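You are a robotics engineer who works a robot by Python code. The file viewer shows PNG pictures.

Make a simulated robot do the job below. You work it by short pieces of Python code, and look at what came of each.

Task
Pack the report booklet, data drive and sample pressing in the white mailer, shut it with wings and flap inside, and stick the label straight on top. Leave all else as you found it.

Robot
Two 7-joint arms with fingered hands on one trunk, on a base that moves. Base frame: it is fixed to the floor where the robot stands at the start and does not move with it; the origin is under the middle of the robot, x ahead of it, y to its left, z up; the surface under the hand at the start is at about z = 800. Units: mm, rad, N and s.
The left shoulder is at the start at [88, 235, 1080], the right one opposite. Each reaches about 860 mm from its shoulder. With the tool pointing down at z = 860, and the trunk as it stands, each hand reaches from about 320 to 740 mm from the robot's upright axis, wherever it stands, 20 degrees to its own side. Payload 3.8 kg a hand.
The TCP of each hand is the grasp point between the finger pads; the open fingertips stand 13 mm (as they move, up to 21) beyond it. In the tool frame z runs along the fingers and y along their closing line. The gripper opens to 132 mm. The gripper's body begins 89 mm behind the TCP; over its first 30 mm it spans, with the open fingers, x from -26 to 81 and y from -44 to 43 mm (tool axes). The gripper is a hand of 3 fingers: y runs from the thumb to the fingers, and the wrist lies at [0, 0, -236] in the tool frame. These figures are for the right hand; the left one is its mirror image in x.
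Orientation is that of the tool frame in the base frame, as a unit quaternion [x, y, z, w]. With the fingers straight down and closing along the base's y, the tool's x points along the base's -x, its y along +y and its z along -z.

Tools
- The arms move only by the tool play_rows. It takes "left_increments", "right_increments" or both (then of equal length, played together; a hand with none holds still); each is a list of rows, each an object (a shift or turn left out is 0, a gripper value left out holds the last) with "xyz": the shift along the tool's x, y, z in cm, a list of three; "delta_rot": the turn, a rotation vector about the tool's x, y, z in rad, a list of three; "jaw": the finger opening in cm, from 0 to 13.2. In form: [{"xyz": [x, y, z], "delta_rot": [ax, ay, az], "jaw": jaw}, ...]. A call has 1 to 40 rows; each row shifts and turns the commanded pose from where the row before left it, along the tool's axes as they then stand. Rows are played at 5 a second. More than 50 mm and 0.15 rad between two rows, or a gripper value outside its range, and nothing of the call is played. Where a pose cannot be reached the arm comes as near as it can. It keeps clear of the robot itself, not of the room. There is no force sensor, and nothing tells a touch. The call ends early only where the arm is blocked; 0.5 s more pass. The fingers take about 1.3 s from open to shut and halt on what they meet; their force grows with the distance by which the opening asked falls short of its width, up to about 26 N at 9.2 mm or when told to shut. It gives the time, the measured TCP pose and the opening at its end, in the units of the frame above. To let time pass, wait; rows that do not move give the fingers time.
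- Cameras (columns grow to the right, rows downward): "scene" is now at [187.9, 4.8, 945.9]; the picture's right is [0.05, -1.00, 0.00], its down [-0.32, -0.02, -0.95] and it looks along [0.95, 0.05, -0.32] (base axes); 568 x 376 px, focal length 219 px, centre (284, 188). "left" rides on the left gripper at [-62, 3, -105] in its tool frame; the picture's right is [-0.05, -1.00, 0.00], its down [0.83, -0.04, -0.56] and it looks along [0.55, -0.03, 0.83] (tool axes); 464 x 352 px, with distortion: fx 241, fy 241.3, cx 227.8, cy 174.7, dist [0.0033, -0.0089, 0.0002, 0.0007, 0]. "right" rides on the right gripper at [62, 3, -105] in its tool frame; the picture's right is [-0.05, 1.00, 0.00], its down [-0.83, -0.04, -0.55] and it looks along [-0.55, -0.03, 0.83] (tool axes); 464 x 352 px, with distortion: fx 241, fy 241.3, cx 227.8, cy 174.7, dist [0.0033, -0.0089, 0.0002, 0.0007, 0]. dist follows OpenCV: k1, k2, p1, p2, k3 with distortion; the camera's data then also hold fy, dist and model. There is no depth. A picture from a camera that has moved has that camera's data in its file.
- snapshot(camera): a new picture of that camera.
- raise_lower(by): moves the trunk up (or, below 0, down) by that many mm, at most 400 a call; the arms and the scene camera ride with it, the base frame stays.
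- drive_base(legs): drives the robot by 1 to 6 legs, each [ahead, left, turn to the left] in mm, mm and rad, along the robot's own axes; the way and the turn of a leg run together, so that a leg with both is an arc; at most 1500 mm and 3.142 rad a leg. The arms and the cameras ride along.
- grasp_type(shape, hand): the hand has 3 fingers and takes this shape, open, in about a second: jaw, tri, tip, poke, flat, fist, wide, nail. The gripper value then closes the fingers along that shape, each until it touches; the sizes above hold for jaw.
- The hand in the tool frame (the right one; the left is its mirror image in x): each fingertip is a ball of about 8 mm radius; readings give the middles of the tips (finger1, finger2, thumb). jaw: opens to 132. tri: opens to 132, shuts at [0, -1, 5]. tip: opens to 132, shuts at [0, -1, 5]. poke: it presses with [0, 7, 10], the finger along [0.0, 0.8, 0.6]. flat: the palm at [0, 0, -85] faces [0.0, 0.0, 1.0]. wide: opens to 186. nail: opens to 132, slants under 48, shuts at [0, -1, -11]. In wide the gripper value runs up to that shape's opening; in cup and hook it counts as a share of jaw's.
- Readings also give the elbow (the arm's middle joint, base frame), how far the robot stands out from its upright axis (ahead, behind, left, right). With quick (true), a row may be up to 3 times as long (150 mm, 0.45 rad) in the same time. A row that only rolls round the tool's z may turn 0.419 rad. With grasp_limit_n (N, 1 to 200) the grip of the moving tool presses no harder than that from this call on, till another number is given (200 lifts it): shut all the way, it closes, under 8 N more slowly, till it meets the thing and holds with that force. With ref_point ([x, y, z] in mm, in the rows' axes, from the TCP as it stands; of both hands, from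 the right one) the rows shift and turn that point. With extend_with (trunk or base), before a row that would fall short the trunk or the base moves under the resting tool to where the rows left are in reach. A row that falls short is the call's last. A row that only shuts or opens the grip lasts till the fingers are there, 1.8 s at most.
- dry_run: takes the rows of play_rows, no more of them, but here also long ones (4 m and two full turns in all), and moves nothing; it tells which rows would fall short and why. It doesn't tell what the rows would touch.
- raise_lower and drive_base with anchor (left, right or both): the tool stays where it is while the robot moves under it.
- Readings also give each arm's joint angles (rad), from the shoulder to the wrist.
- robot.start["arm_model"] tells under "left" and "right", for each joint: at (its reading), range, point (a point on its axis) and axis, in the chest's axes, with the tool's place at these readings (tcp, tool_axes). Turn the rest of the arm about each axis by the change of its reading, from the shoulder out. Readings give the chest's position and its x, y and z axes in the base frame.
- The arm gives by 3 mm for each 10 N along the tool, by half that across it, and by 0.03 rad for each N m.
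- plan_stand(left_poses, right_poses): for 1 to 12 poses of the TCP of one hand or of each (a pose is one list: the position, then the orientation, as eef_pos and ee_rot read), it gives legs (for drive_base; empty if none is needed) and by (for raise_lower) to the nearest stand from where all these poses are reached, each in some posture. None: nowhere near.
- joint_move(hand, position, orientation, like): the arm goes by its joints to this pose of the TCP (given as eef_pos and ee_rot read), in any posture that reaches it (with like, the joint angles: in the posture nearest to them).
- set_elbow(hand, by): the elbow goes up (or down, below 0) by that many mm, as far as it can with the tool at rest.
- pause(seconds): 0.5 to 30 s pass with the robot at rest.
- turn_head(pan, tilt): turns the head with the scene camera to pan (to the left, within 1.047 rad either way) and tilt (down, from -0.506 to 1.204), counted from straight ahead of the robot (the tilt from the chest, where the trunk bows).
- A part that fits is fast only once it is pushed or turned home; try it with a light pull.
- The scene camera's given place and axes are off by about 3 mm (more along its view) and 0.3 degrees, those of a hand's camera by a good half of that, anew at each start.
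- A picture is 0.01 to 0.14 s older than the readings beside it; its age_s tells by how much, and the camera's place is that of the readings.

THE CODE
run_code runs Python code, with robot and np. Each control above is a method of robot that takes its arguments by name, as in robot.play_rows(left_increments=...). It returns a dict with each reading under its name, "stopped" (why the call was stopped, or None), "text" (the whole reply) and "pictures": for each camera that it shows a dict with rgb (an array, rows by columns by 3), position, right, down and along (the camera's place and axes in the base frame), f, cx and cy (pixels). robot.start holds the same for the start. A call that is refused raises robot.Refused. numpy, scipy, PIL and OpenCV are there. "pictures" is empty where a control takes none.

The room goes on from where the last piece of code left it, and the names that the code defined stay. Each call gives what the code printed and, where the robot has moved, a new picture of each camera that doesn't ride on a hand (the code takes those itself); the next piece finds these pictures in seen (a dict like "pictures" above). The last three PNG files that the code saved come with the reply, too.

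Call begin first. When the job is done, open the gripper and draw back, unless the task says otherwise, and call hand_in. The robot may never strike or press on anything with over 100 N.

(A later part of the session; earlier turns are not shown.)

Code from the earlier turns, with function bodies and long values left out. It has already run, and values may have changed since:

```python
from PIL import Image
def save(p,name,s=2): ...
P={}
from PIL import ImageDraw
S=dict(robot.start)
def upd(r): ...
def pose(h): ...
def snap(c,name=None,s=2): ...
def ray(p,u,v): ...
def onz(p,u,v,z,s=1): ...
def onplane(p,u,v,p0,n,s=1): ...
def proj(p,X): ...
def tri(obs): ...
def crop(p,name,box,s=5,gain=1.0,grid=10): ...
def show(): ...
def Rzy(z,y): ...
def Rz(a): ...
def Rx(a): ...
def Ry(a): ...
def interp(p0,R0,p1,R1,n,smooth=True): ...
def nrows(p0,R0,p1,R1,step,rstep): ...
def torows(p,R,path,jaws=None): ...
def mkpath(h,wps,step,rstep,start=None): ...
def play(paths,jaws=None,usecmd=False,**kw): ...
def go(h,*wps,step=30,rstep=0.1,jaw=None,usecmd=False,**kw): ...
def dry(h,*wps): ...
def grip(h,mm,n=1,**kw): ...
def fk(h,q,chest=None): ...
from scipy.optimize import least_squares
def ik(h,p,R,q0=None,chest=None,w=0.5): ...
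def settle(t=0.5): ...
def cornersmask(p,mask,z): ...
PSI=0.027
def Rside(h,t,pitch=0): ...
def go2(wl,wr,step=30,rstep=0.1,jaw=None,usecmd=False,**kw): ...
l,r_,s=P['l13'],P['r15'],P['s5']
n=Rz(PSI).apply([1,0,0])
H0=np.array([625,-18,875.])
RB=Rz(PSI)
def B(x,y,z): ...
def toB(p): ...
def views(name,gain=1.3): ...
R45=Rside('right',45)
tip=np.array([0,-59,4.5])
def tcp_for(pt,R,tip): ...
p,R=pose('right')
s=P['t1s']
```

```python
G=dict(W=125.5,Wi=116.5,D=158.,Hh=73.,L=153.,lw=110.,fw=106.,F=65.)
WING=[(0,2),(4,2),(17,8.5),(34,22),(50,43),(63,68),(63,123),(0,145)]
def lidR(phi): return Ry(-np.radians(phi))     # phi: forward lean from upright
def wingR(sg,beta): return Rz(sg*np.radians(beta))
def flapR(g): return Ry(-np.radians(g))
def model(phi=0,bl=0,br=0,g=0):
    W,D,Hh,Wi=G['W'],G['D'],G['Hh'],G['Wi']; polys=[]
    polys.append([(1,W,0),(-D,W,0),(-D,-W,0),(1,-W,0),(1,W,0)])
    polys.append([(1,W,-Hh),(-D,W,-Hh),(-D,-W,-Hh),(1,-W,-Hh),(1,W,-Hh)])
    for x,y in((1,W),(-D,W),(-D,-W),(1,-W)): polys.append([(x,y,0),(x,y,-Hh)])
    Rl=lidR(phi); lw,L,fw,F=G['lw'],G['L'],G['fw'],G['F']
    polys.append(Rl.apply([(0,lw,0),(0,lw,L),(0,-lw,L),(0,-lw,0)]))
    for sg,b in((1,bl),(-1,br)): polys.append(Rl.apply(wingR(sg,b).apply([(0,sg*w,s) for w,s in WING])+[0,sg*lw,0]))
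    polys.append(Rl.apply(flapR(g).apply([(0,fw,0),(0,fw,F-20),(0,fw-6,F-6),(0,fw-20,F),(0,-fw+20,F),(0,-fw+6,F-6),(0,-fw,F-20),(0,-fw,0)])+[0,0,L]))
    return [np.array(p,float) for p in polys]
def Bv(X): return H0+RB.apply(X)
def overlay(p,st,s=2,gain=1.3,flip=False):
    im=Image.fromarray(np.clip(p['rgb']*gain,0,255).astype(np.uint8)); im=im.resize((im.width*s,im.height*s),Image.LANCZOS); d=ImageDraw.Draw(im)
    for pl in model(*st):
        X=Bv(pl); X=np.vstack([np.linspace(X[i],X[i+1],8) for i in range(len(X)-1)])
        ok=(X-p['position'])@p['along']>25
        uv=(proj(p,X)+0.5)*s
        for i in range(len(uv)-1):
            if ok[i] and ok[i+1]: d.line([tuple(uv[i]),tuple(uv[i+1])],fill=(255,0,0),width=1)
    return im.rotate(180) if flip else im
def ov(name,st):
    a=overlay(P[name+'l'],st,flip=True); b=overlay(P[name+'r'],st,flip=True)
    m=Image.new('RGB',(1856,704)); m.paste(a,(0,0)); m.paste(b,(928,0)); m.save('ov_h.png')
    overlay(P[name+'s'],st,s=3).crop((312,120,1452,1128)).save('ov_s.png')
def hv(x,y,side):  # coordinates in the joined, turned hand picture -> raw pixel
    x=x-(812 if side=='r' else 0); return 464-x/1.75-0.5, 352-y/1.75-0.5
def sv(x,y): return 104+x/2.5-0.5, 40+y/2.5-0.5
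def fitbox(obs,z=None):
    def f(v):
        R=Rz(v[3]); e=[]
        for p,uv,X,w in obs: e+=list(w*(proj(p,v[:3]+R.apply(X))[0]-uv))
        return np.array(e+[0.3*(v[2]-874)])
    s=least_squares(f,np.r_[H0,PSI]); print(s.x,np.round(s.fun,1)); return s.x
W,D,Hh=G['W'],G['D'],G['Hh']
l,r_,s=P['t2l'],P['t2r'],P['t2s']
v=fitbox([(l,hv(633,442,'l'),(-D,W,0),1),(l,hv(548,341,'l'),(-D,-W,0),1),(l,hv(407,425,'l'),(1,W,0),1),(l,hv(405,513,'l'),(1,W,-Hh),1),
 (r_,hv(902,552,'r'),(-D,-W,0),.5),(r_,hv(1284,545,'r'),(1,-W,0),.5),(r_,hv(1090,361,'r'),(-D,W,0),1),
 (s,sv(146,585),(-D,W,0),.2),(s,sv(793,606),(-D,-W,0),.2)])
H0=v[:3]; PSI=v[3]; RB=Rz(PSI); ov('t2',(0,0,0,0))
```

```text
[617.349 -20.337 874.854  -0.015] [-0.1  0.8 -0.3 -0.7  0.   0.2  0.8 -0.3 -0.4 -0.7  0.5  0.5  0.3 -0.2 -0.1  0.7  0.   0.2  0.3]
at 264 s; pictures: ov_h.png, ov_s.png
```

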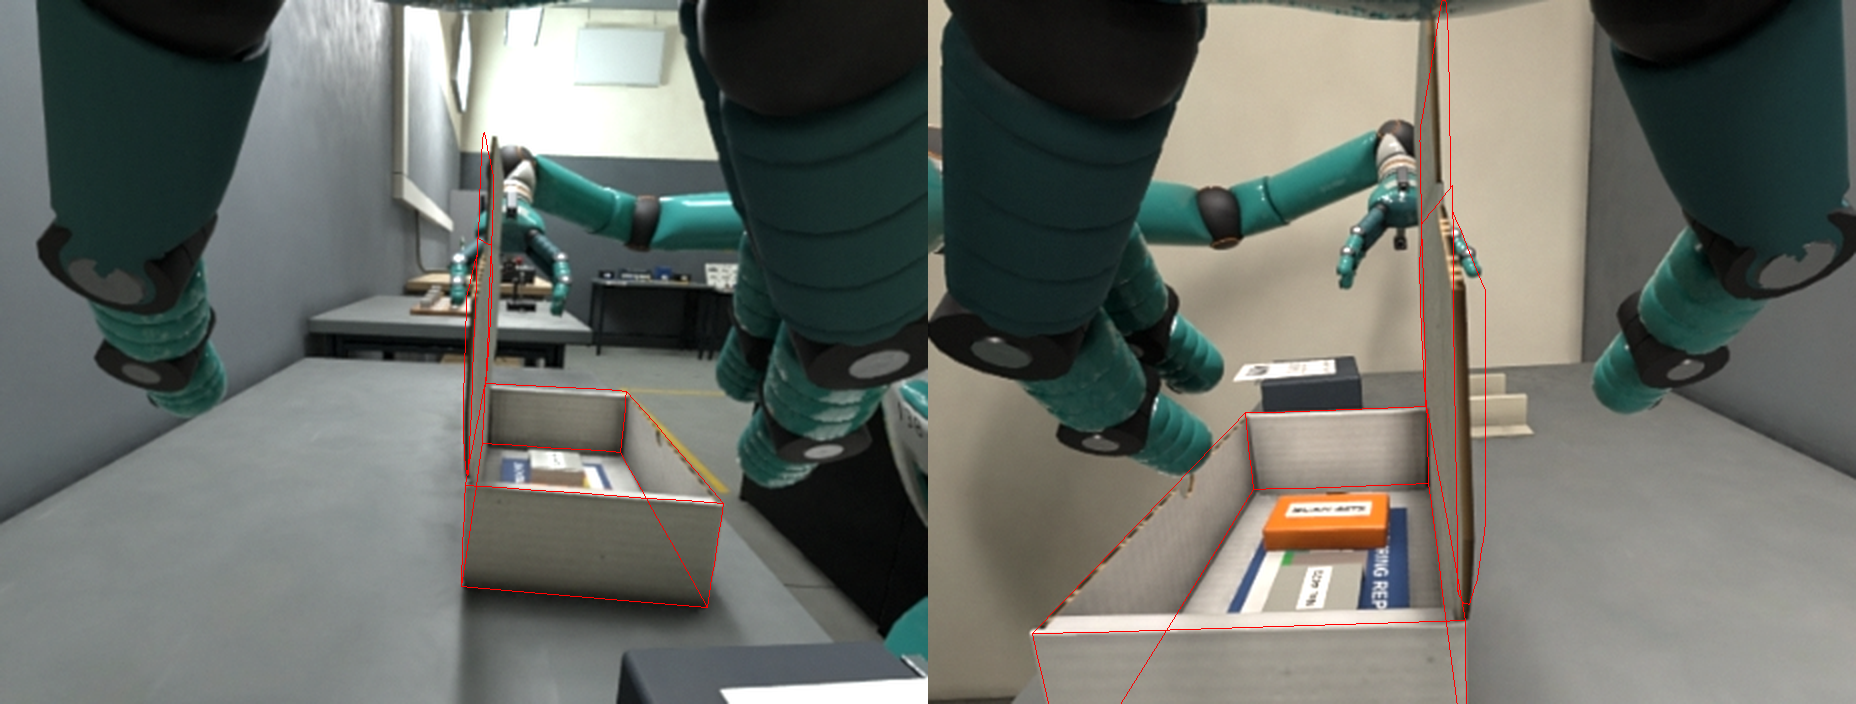

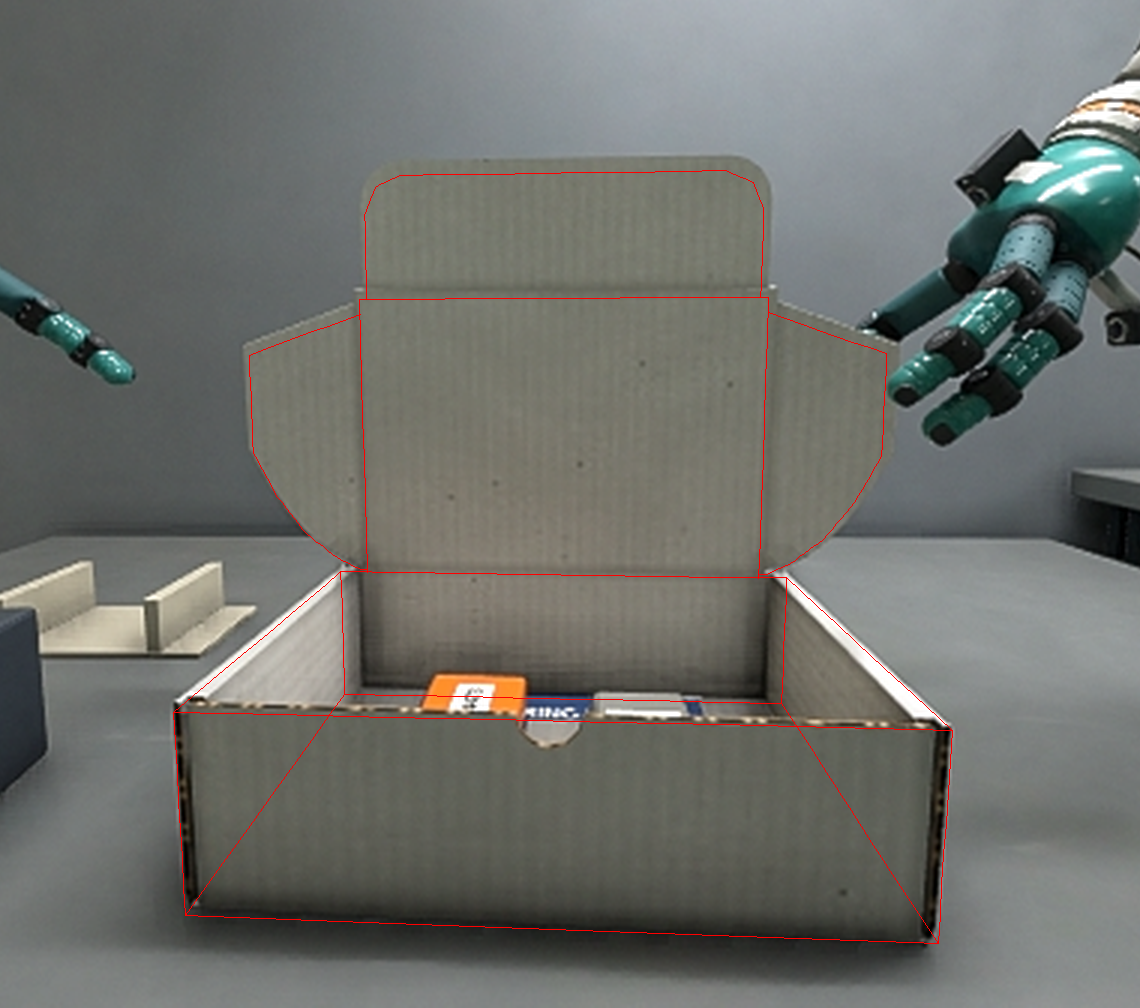

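```python
def wingpose(h,phi,beta,t=18,w0=42,s0=105,back=0,pitch=0):
    sg=1 if h=='left' else -1; tr=np.radians(t)
    Rw=lidR(phi)*wingR(sg,beta); Rt=Rzy([0,-sg*np.sin(tr),-np.cos(tr)],[-1,0,0])
    R=RB*Rw*Rt
    pt=Bv(lidR(phi).apply(wingR(sg,beta).apply([0,sg*w0,s0])+[0,sg*G['lw'],0])+[-1,0,0])
    return pt-R.apply([0,-0.5,4.5+back]),R
c0=np.array(S['chest position']);A0=np.array(S['chest axes']).T
for dx in (0,-50):
  for t in (18,):
    q=None; print('dx',dx,'t',t)
    for phi,beta,back in [(2,0,50),(2,0,0),(2,45,0),(2,95,0),(20,95,0),(40,95,0),(55,95,0),(55,95,60)]:
        p,R=wingpose('right',phi,beta,t,back=back); q,e,er=ik('right',p,R,q,chest=(c0+[dx,0,0],A0)); pts=fk('right',q,(c0+[dx,0,0],A0))[2]
        print(phi,beta,p,q,round(e,1),round(er,3),'elbow',pts[3].round(),'wrist',pts[5].round())
for h in('left','right'):
    dry(h,*[wingpose(h,a,b,back=c) for a,b,c in [(2,0,50),(2,0,0),(2,45,0),(2,95,0),(20,95,0),(40,95,0),(55,95,0),(55,95,60)]])
```

```text
dx 0 t 18
2 0 [ 607.894 -189.058 1031.574] [ 1.867  1.239 -0.911  1.637  1.892 -1.656 -2.187] 0.0 0.0 elbow [ 406. -463. 1147.] wrist [ 599. -262. 1256.]
2 0 [ 609.78  -173.633  984.05 ] [ 1.791  1.214 -0.941  1.692  1.833 -1.56  -2.166] 0.0 0.0 elbow [ 410. -462. 1127.] wrist [ 601. -247. 1209.]
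2 45 [ 579.459 -160.123  982.984] [ 1.806  1.278 -0.949  2.026  1.625 -1.488 -1.121] 0.0 0.0 elbow [ 397. -475. 1137.] wrist [ 519. -211. 1206.]
2 95 [ 567.83  -125.34   982.561] [ 1.957  1.048 -1.061  2.056  1.46  -1.74  -0.013] 0.0 0.0 elbow [ 442. -408. 1148.] wrist [ 487. -118. 1205.]
20 95 [ 536.849 -124.885  962.775] [ 1.904  1.043 -1.123  2.416  1.117 -1.803  0.289] 0.0 0.0 elbow [ 443. -410. 1132.] wrist [ 392. -116. 1149.]
40 95 [ 511.483 -124.511  930.811] [ 2.947  0.314 -2.442  2.493  0.867 -1.151  1.488] 26.3 0.051 elbow [ 349. -142. 1345.] wrist [ 332.  -86. 1052.]
55 95 [ 500.522 -124.35   902.162] [ 2.947 -0.356 -2.536  2.493  0.932 -1.331  2.154] 14.3 0.03 elbow [ 277.   20. 1233.] wrist [ 281. -100.  959.]
55 95 [ 443.214 -121.891  919.762] [ 2.947 -0.333 -2.256  2.493  1.218 -1.493  2.044] 35.2 0.087 elbow [ 273.   20. 1237.] wrist [226. -70. 956.]
dx -50 t 18
2 0 [ 607.894 -189.058 1031.574] [ 1.926  1.132 -0.972  1.392  1.847 -1.679 -2.324] 0.0 0.0 elbow [ 377. -433. 1150.] wrist [ 599. -262. 1256.]
2 0 [ 609.78  -173.633  984.05 ] [ 1.849  1.111 -0.995  1.449  1.805 -1.584 -2.301] 0.0 0.0 elbow [ 381. -433. 1128.] wrist [ 601. -247. 1209.]
2 45 [ 579.459 -160.123  982.984] [ 1.839  1.204 -0.998  1.825  1.604 -1.481 -1.25 ] 0.0 0.0 elbow [ 363. -456. 1135.] wrist [ 519. -211. 1206.]
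2 95 [ 567.83  -125.34   982.561] [ 1.959  1.009 -1.088  1.87   1.413 -1.704 -0.162] 0.0 0.0 elbow [ 399. -397. 1145.] wrist [ 487. -118. 1205.]
20 95 [ 536.849 -124.885  962.775] [ 1.881  1.053 -1.13   2.257  1.065 -1.715  0.136] 0.0 0.0 elbow [ 392. -415. 1127.] wrist [ 392. -116. 1149.]
40 95 [ 511.483 -124.511  930.811] [ 1.576  0.901 -1.148  2.493  0.395 -1.987  0.191] 2.6 0.004 elbow [ 393. -400. 1026.] wrist [ 314. -113. 1056.]
55 95 [ 500.522 -124.35   902.162] [ 0.94   0.625 -0.931  2.493 -0.501 -1.85  -0.379] 0.1 0.0 elbow [ 284. -385.  844.] wrist [ 275. -115.  971.]
55 95 [ 443.214 -121.891  919.762] [ 0.051 -0.381 -0.671  2.493 -0.947 -0.983 -1.328] 21.6 0.047 elbow [ -13. -132.  803.] wrist [228. -87. 974.]
left hand would fall short: row 6, 7, 8 (row 6: joint 4, 6 at its end (1 is at the shoulder); short by 22.0 mm and 0.192 rad; no clear posture reaches the last pose from here; it does with the base -71.0 mm ahead and 71.0 to the left; it does with the tool turned by [0.017, -0.524, 0.035] rad about the base axes; with extend_with the robot looks for a place from which the rows are in reach)
left fingertips at the last pose, as now bent (base frame): [[450.0, 10.0, 914.0], [457.0, 12.0, 937.0], [447.0, 160.0, 915.0]]
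right hand would fall short: row 6, 7, 8 (row 6: joint 4, 6 at its end (1 is at the shoulder); short by 27.0 mm and 0.227 rad; no clear posture reaches the last pose from here; it does with the base -100.0 mm ahead and 0.0 to the left; it does with the tool turned by [-0.087, 0.401, -0.332] rad about the base axes; with extend_with the robot looks for a place from which the rows are in reach)
right fingertips at the last pose, as now bent (base frame): [[447.0, -64.0, 911.0], [454.0, -66.0, 934.0], [443.0, -181.0, 914.0]]
at 264 s; pictures: scene
```

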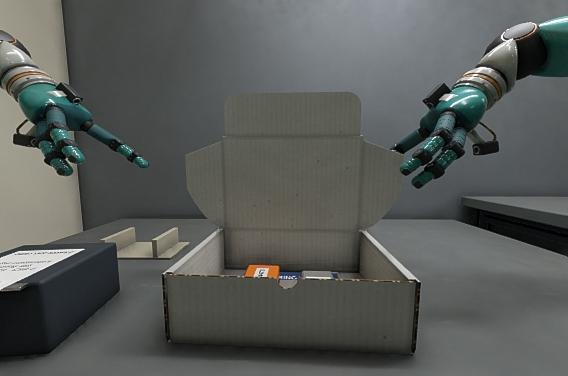

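```python
for dx in (-110,-150):
  for t in (12,):
    q=None; print('dx',dx,'t',t)
    for phi,beta,back in [(2,0,50),(2,0,0),(2,45,0),(2,95,0),(20,95,0),(40,95,0),(50,95,0),(58,95,0),(58,95,50)]:
        p,R=wingpose('right',phi,beta,t,w0=44,back=back); q,e,er=ik('right',p,R,q,chest=(c0+[dx,0,0],A0)); pts=fk('right',q,(c0+[dx,0,0],A0))[2]
        print(phi,beta,p,q,round(e,1),round(er,3),'elbow',pts[3].round(),'wrist',pts[5].round())
```

```text
dx -110 t 12
2 0 [ 607.894 -185.547 1033.05 ] [ 2.067  0.926 -1.105  0.994  1.744 -1.747 -2.509] 0.0 0.0 elbow [ 347. -365. 1168.] wrist [ 599. -235. 1264.]
2 0 [ 609.753 -175.178  984.172] [ 1.983  0.923 -1.115  1.068  1.725 -1.657 -2.476] 0.0 0.0 elbow [ 350. -371. 1144.] wrist [ 601. -224. 1215.]
2 45 [ 578.347 -161.199  983.068] [ 1.959  1.043 -1.124  1.458  1.628 -1.555 -1.44 ] 0.0 0.0 elbow [ 334. -406. 1147.] wrist [ 535. -195. 1213.]
2 95 [ 566.29  -125.183  982.629] [ 2.034  0.923 -1.187  1.511  1.499 -1.648 -0.402] 0.0 0.0 elbow [ 349. -367. 1156.] wrist [ 509. -120. 1212.]
20 95 [ 535.363 -124.728  962.363] [ 1.942  1.042 -1.194  1.974  1.175 -1.564 -0.07 ] 0.0 0.0 elbow [ 334. -407. 1140.] wrist [ 410. -119. 1163.]
40 95 [ 510.227 -124.358  929.915] [ 1.805  1.033 -1.307  2.297  0.638 -1.654  0.235] 0.0 0.0 elbow [ 333. -415. 1100.] wrist [ 324. -117. 1076.]
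50 95 [ 502.256 -124.241  910.918] [ 1.731  0.984 -1.429  2.362  0.316 -1.743  0.334] 0.0 0.0 elbow [ 335. -409. 1071.] wrist [ 294. -117. 1022.]
58 95 [ 498.332 -124.183  894.903] [ 1.673  0.934 -1.547  2.358  0.051 -1.809  0.39 ] 0.0 0.0 elbow [ 336. -401. 1045.] wrist [ 276. -117.  976.]
58 95 [ 451.387 -122.587  912.037] [ 2.318  0.702 -2.177  2.493  0.414 -1.84   1.082] 0.1 0.0 elbow [ 356. -287. 1202.] wrist [ 230. -115.  993.]
dx -150 t 12
2 0 [ 607.894 -185.547 1033.05 ] [ 2.151  0.744 -1.179  0.573  1.718 -1.754 -2.74 ] 0.0 0.0 elbow [ 321. -304. 1179.] wrist [ 599. -235. 1264.]
2 0 [ 609.753 -175.178  984.172] [ 2.057  0.765 -1.178  0.699  1.717 -1.665 -2.677] 0.0 0.0 elbow [ 324. -318. 1152.] wrist [ 601. -224. 1215.]
2 45 [ 578.347 -161.199  983.068] [ 2.008  0.955 -1.184  1.231  1.636 -1.536 -1.573] 0.0 0.0 elbow [ 306. -378. 1152.] wrist [ 535. -195. 1213.]
2 95 [ 566.29  -125.183  982.629] [ 2.074  0.853 -1.249  1.3    1.506 -1.602 -0.533] 0.0 0.0 elbow [ 316. -343. 1161.] wrist [ 509. -120. 1212.]
20 95 [ 535.363 -124.728  962.363] [ 1.976  1.01  -1.249  1.817  1.181 -1.486 -0.167] 0.0 0.0 elbow [ 299. -396. 1145.] wrist [ 410. -119. 1163.]
40 95 [ 510.227 -124.358  929.915] [ 1.828  1.032 -1.33   2.161  0.645 -1.539  0.169] 0.0 0.0 elbow [ 294. -413. 1105.] wrist [ 324. -117. 1076.]
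50 95 [ 502.256 -124.241  910.918] [ 1.747  0.997 -1.424  2.235  0.332 -1.613  0.288] 0.0 0.0 elbow [ 295. -411. 1076.] wrist [ 294. -117. 1022.]
58 95 [ 498.332 -124.183  894.903] [ 1.683  0.953 -1.517  2.239  0.076 -1.673  0.359] 0.0 0.0 elbow [ 295. -405. 1051.] wrist [ 276. -117.  976.]
58 95 [ 451.387 -122.587  912.037] [ 1.69   0.937 -1.509  2.398  0.09  -1.849  0.368] 0.0 0.0 elbow [ 298. -400. 1051.] wrist [ 229. -115.  993.]
at 264 s; pictures: none, as the robot has not moved
```

```python
go('right',([610,-300,1000],None),step=20)
go2([([610,270,1000],None)],[([610,-310,1000],None)],jaw=50)
r=upd(robot.drive_base(legs=[[-130,0,-0.04]])); show()
def wp(h,phi,beta,**k): return wingpose(h,phi,beta,**{**dict(t=12,w0=44),**k})
for h in('left','right'):
    dry(h,wp(h,2,0,w0=110),*[wp(h,a,b,back=c) for a,b,c in [(2,0,0),(2,45,0),(2,95,0),(20,95,0),(40,95,0),(55,95,0),(55,95,50)]])
go2([wp('left',2,0,w0=110)],[wp('right',2,2,w0=110)],step=20); settle(); views('t3'); show()
```

```text
right at [ 609.2 -300.   999.1] err [-0.8  0.  -0.9] rot err 0.000 gap 99.8
left at [ 609.8  270.  1001.5] err [-0.2  0.   1.5] rot err 0.002 gap 107.0
right at [ 610.5 -311.5 1002.2] err [ 0.5 -1.5  2.2] rot err 0.000 gap 76.9
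left [ 490.   247.2 1001.2] x [-0.008 -0.709  0.705] y [-1.     0.011  0.   ] z [-0.008 -0.705 -0.709] gap 50.3 q [1.377, 1.335, -0.524, 1.349, 2.162, -1.613, -2.71]
right [ 469.  -330.7  999.2] x [-0.013 -0.711 -0.703] y [-1.     0.018 -0.   ] z [ 0.013  0.703 -0.712] gap 50.7 q [1.403, 1.487, -0.695, 1.4, 2.314, -1.529, -2.793]
t 268.7 base [-63.2, -31.0, -0.007] trunk [-391.0, 91.0]
every row is in reach
left fingertips at the last pose, as now bent (base frame): [[457.0, 54.0, 910.0], [466.0, 56.0, 932.0], [458.0, 122.0, 917.0]]
every row is in reach
right fingertips at the last pose, as now bent (base frame): [[455.0, -90.0, 912.0], [464.0, -92.0, 934.0], [454.0, -158.0, 919.0]]
left at [615.5 201.8 984. ] err [ 0.219  1.147 -0.172] rot err 0.005 gap 50.3
right at [ 604.2 -239.8  983.9] err [-0.715  1.228 -0.137] rot err 0.007 gap 50.7
left [615.3 201.9 984. ] x [-0.017 -0.977  0.211] y [-0.999  0.011 -0.032] z [ 0.029 -0.211 -0.977] gap 50.3 q [1.937, 0.846, -0.911, 0.747, 1.527, -1.778, -2.796]
right [ 604.1 -239.8  984.1] x [-0.038 -0.977 -0.207] y [-0.998  0.046 -0.034] z [ 0.042  0.206 -0.978] gap 50.7 q [1.957, 0.887, -1.021, 0.876, 1.632, -1.723, -2.644]
t 271.3 base [-63.5, -31.0, -0.007] trunk [-391.0, 91.0]
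at 271 s; pictures: scene, t3_h.png, t3_s.png
```

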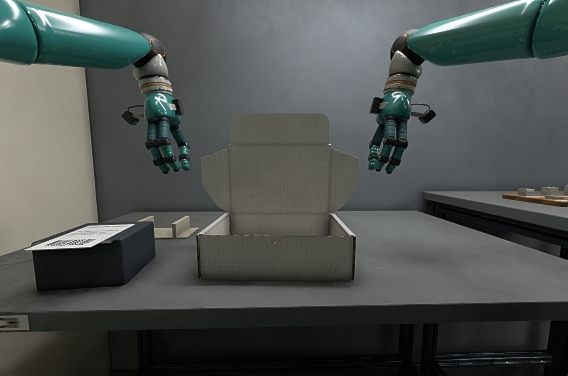

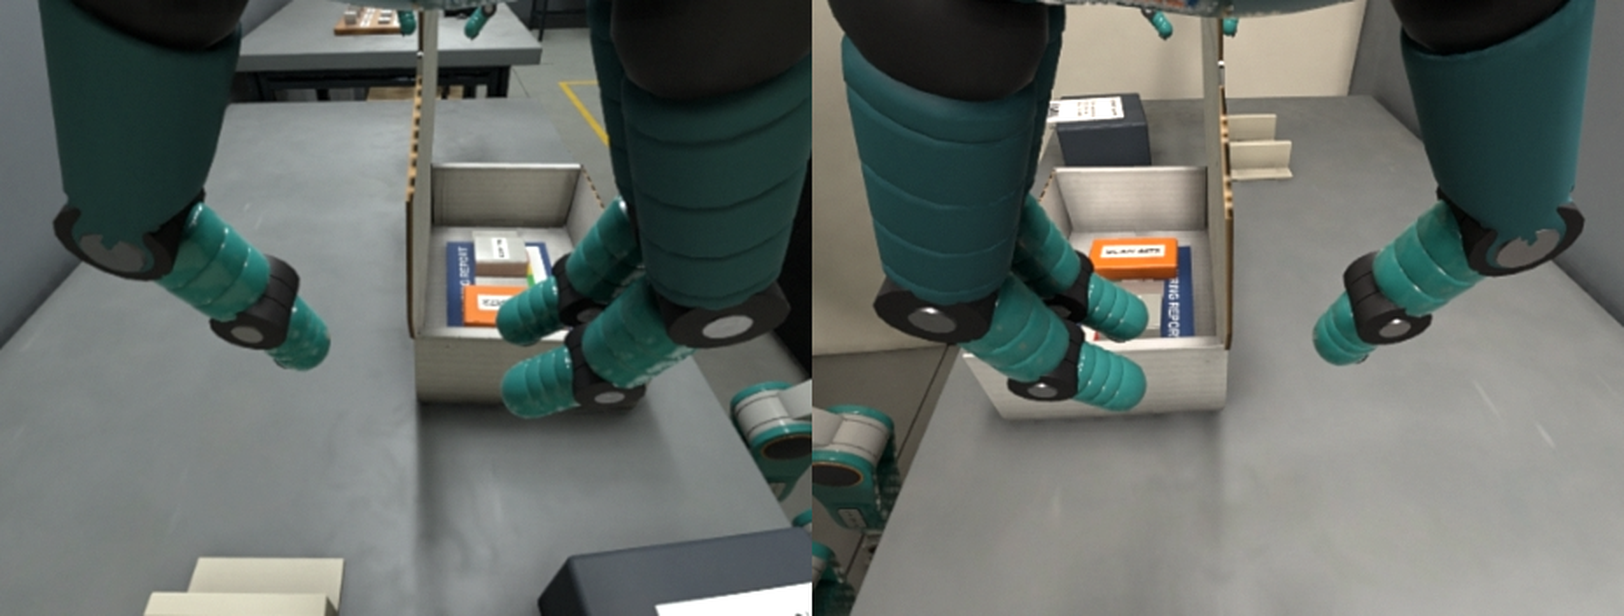

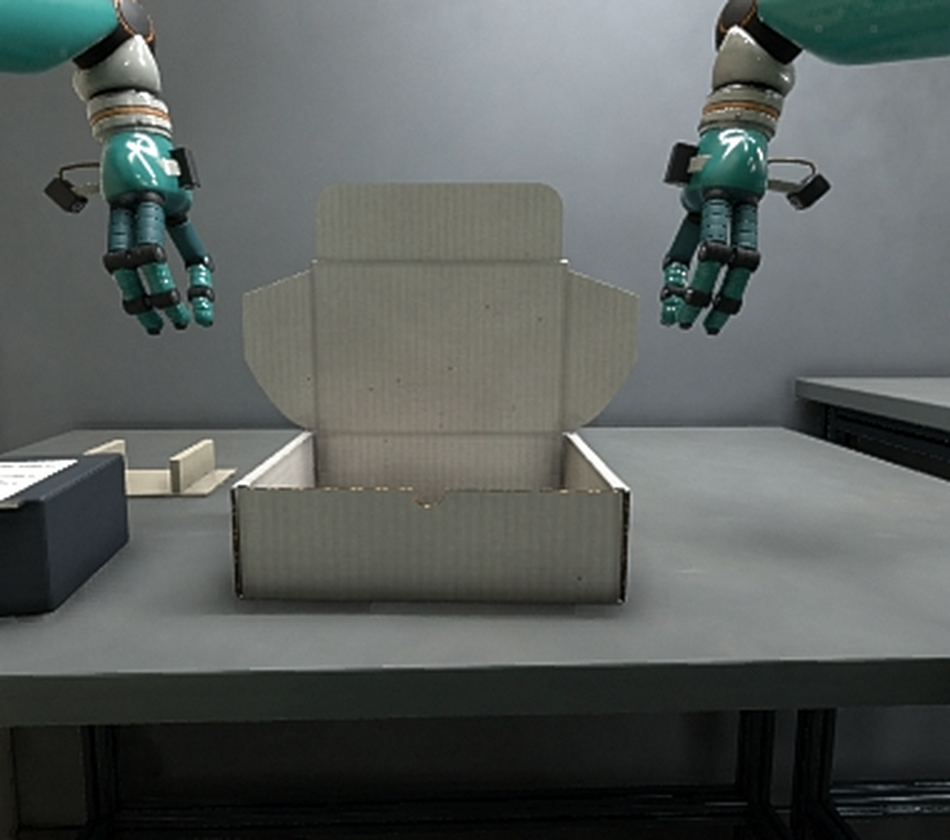

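```python
go2([wp('left',2,0)],[wp('right',2,2)],step=10)
go2([wp('left',2,0)],[wp('right',2,2)],jaw=16)
r=upd(robot.play_rows(left_increments=[{'jaw':0},{},{}],right_increments=[{'jaw':0},{},{}],grasp_limit_n=12))
print(S['left_finger_gap'],S['left_fingertips'],S['right_finger_gap'],S['right_fingertips'])
views('t4'); ov('t4',(2,0,2,0))
```

```text
left at [612.7 135.  984.4] err [-1.61   0.34   0.228] rot err 0.003 gap 50.3
right at [ 608.4 -176.3  986.9] err [ 0.213 -1.19   2.783] rot err 0.004 gap 50.7
left at [614.7 133.3 984.3] err [ 0.39  -1.36   0.128] rot err 0.004 gap 25.7
right at [ 608.7 -176.3  983. ] err [ 0.513 -1.19  -1.117] rot err 0.008 gap 27.2
0.3 [[-12.2, 7.2, 5.5], [12.6, 7.2, 4.9], [0.2, -8.4, 4.0]] 0.3 [[13.2, 7.1, 4.7], [-12.6, 7.7, 5.2], [-0.4, -8.0, 3.7]]
at 276 s; pictures: scene, t4_s.png, ov_h.png, ov_s.png
```

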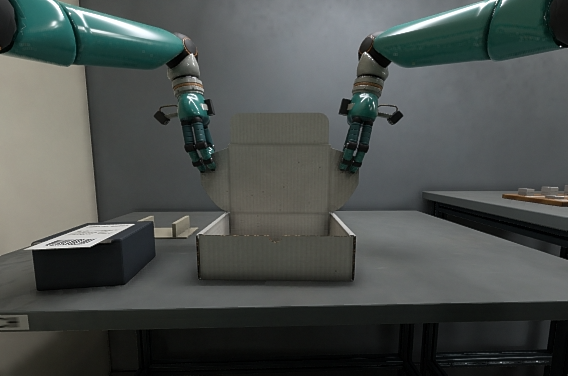

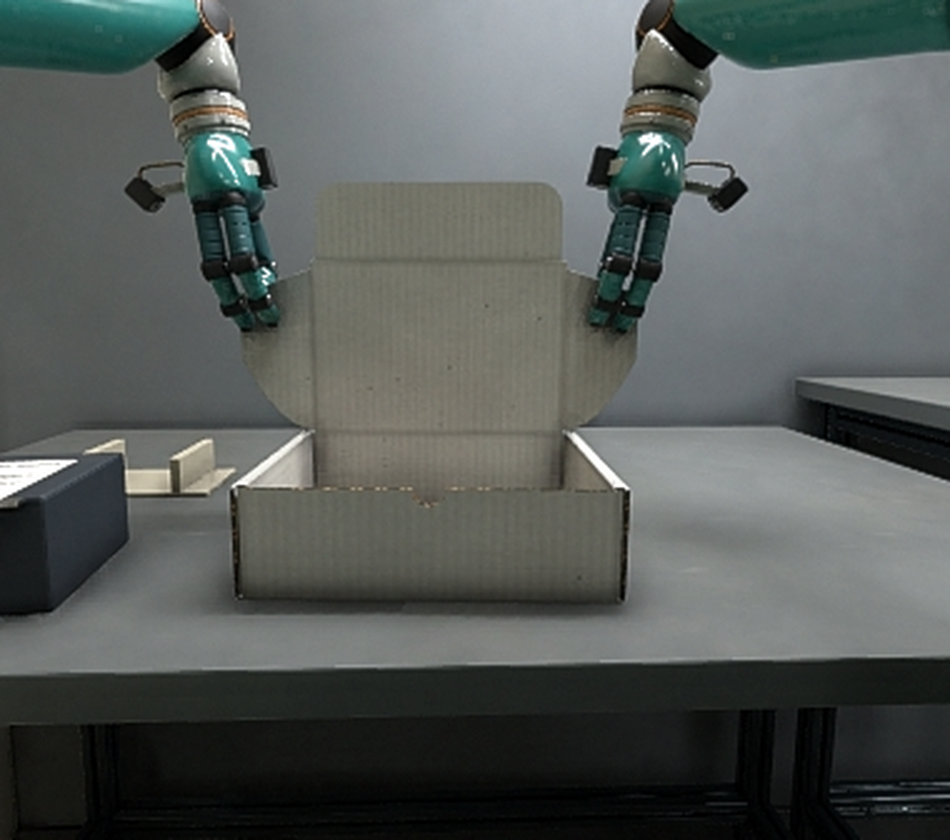

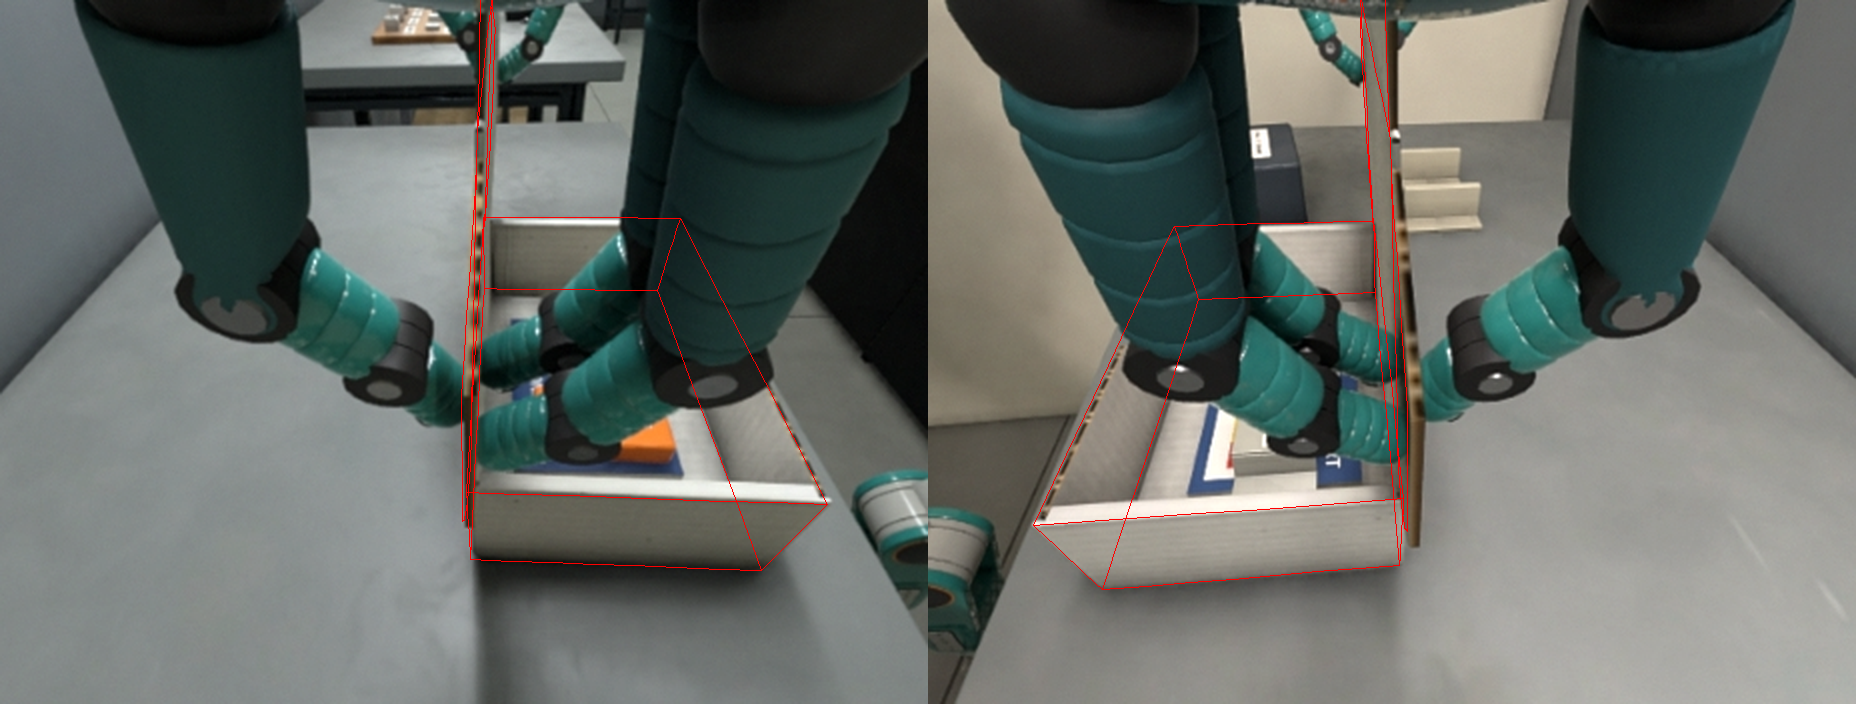

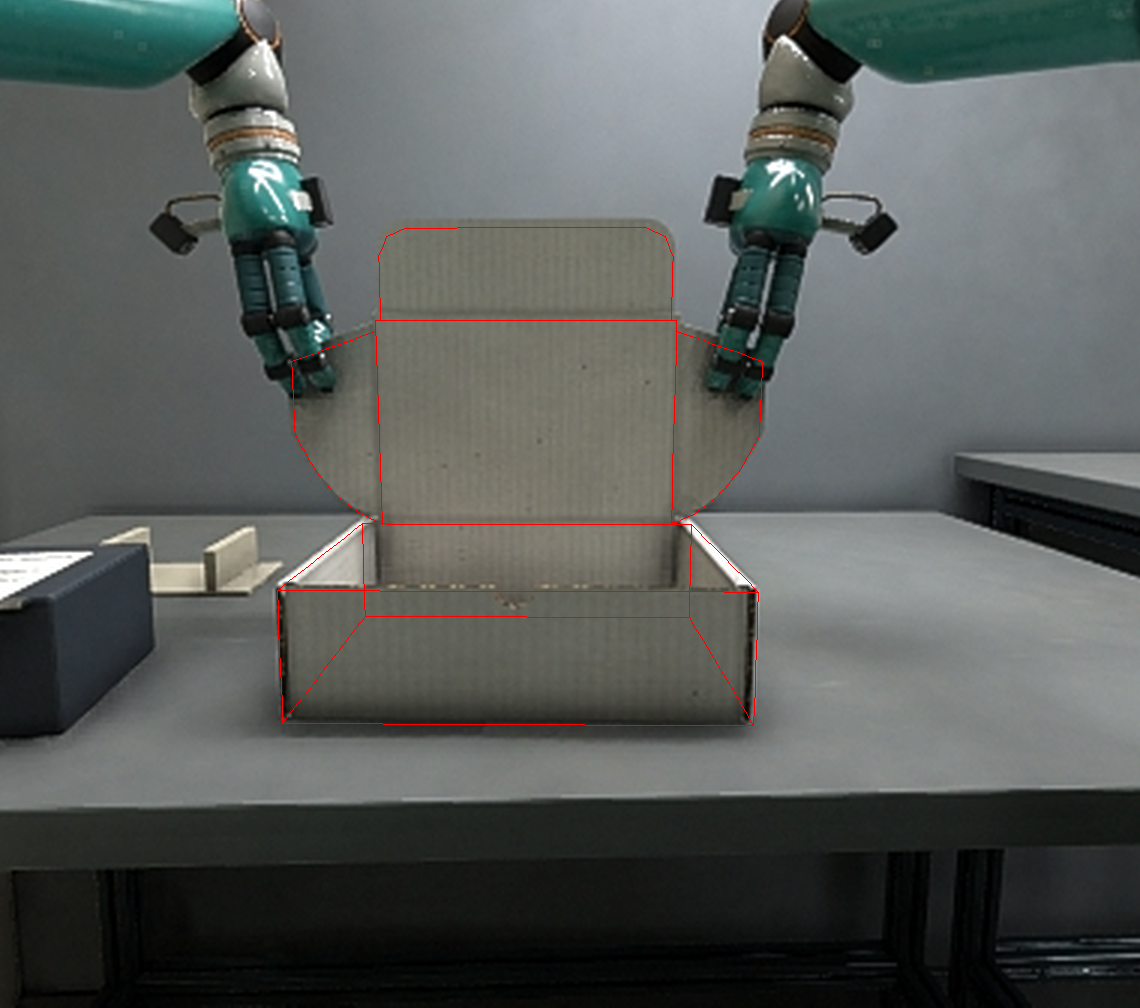

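```python
def wmove(a,b,n,hands=('left','right'),**kw):
    return play({h:[wp(h,a[0]+(b[0]-a[0])*i/n,a[1]+(b[1]-a[1])*i/n) for i in range(1,n+1)] for h in hands},**kw)
wmove((2,1),(2,50),14,usecmd=True); print(S['left_fingertips'],S['right_fingertips'])
views('t5'); ov('t5',(2,50,50,0))
```

```text
left at [579.7 120.1 982.4] err [-0.149  1.369 -0.577] rot err 0.009 gap 0.3
right at [ 574.5 -160.   983. ] err [-1.275 -1.759  0.023] rot err 0.009 gap 0.2
[[-12.5, 6.6, 4.0], [12.6, 7.2, 4.9], [0.2, -8.4, 4.0]] [[11.5, 4.8, 5.3], [-12.6, 7.7, 5.2], [0.6, -9.0, 3.9]]
at 279 s; pictures: scene, t5_s.png, ov_h.png, ov_s.png
```

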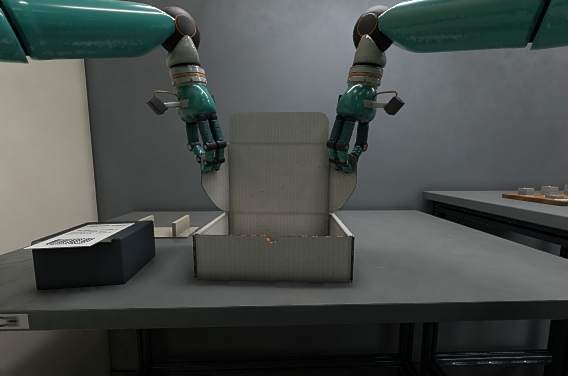

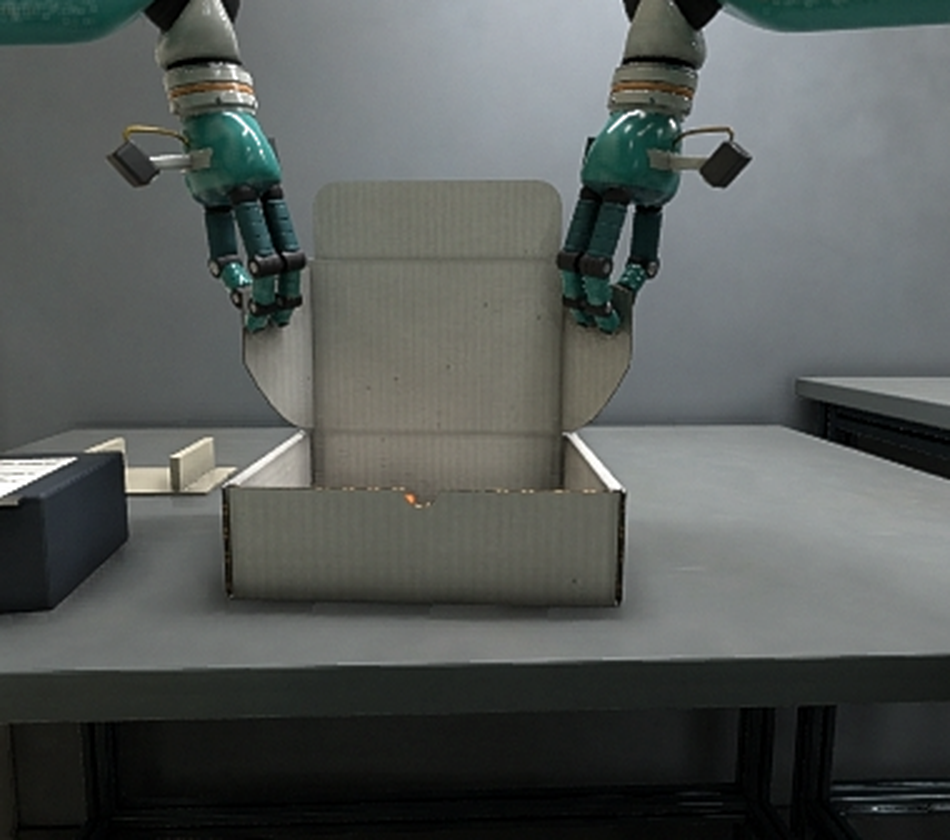

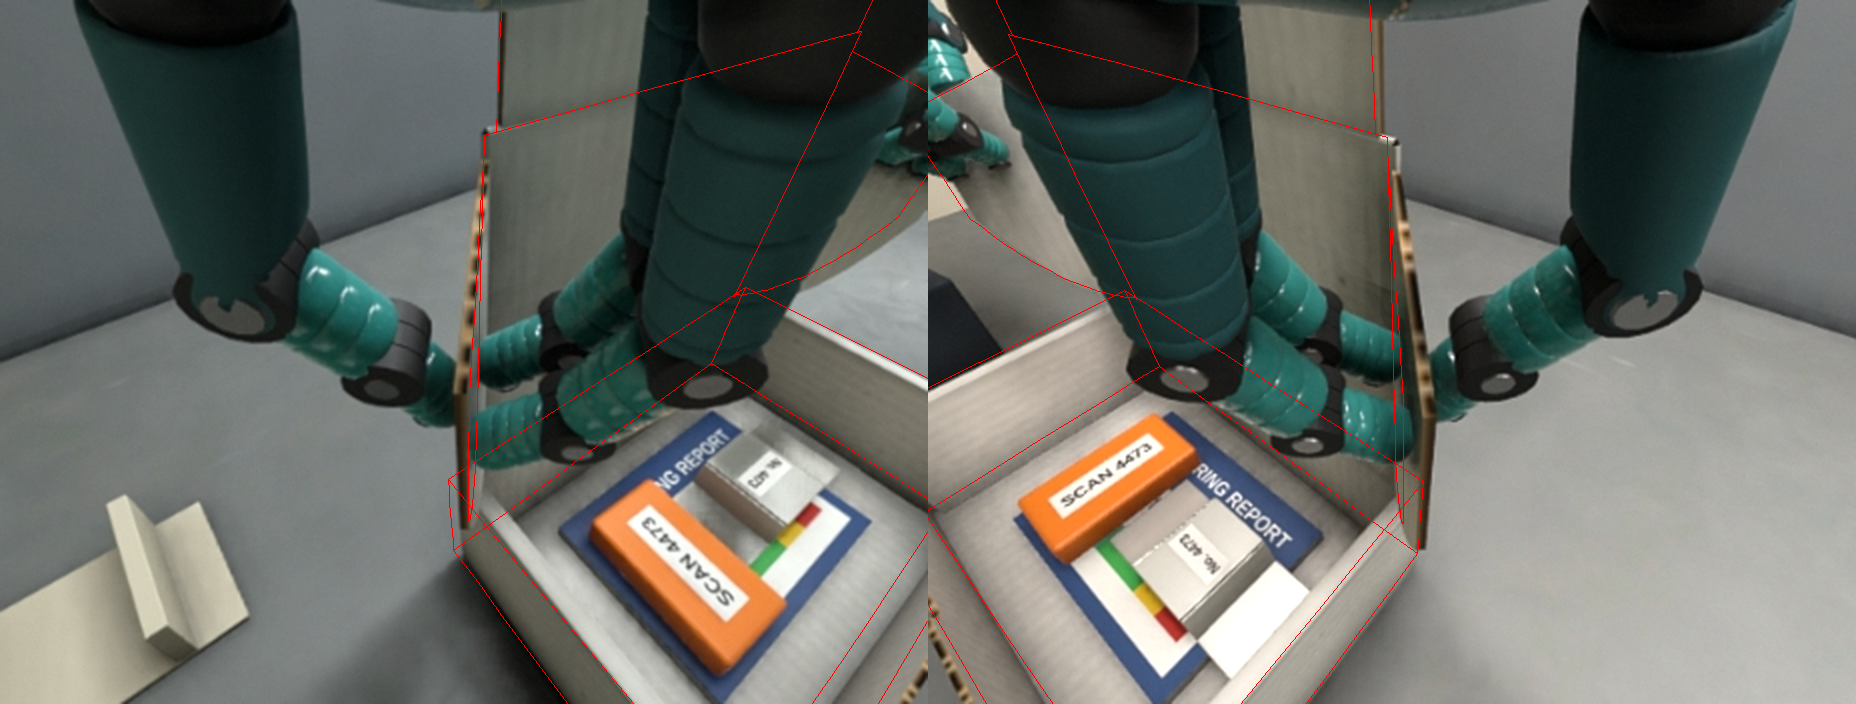

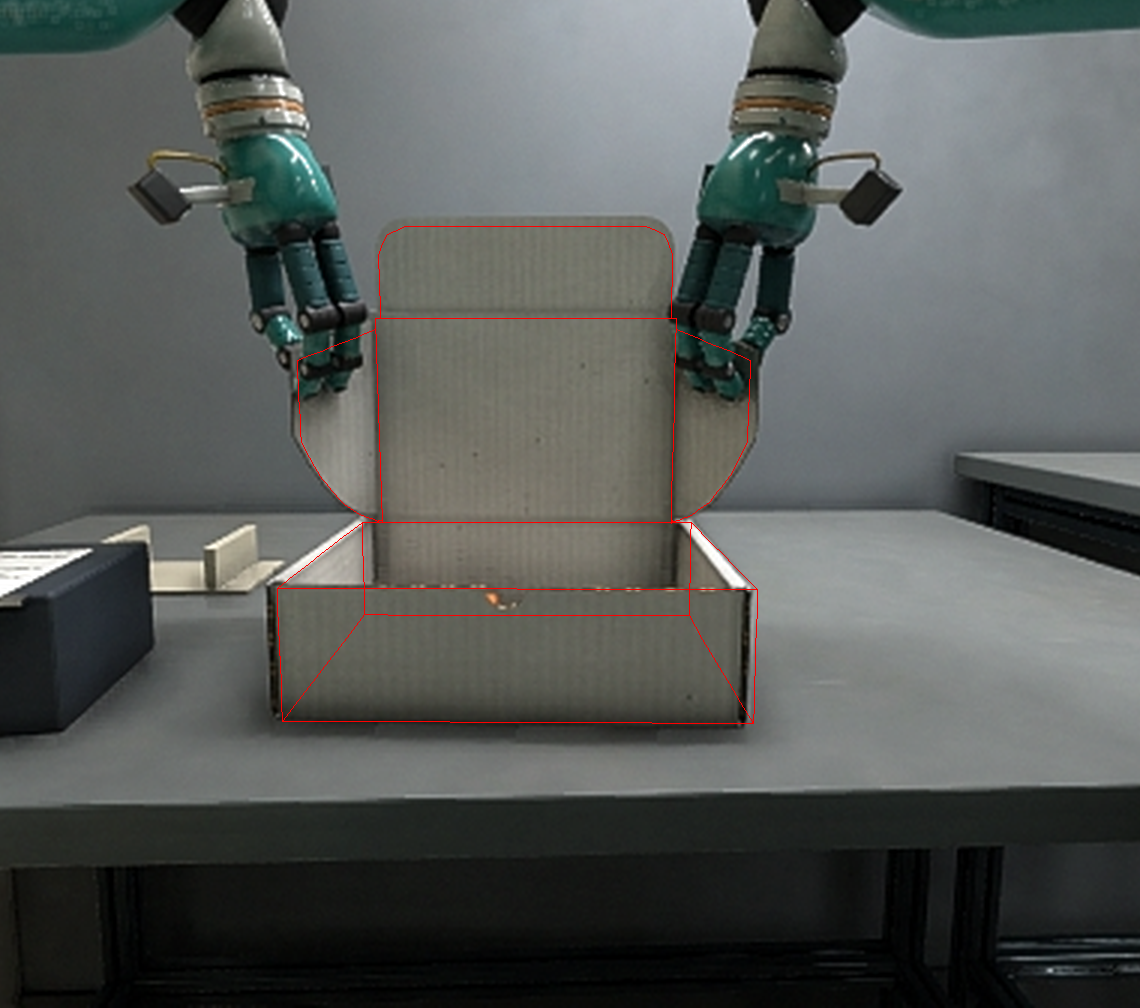

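```python
wmove((2,50),(2,112),18,usecmd=True); print(S['left_fingertips'],S['right_fingertips'])
views('t6'); ov('t6',(2,108,108,0))
```

```text
left at [572.3  73.8 982. ] err [-0.148  0.763 -0.742] rot err 0.010 gap 0.4
right at [ 570.4 -113.9  983.4] err [ 0.678 -1.55   0.658] rot err 0.004 gap 0.8
[[-11.6, 7.3, 4.1], [11.7, 5.8, 5.2], [0.2, -8.4, 4.0]] [[12.1, 5.9, 4.6], [-12.2, 5.7, 5.6], [0.6, -9.0, 3.9]]
at 283 s; pictures: scene, t6_s.png, ov_h.png, ov_s.png
```

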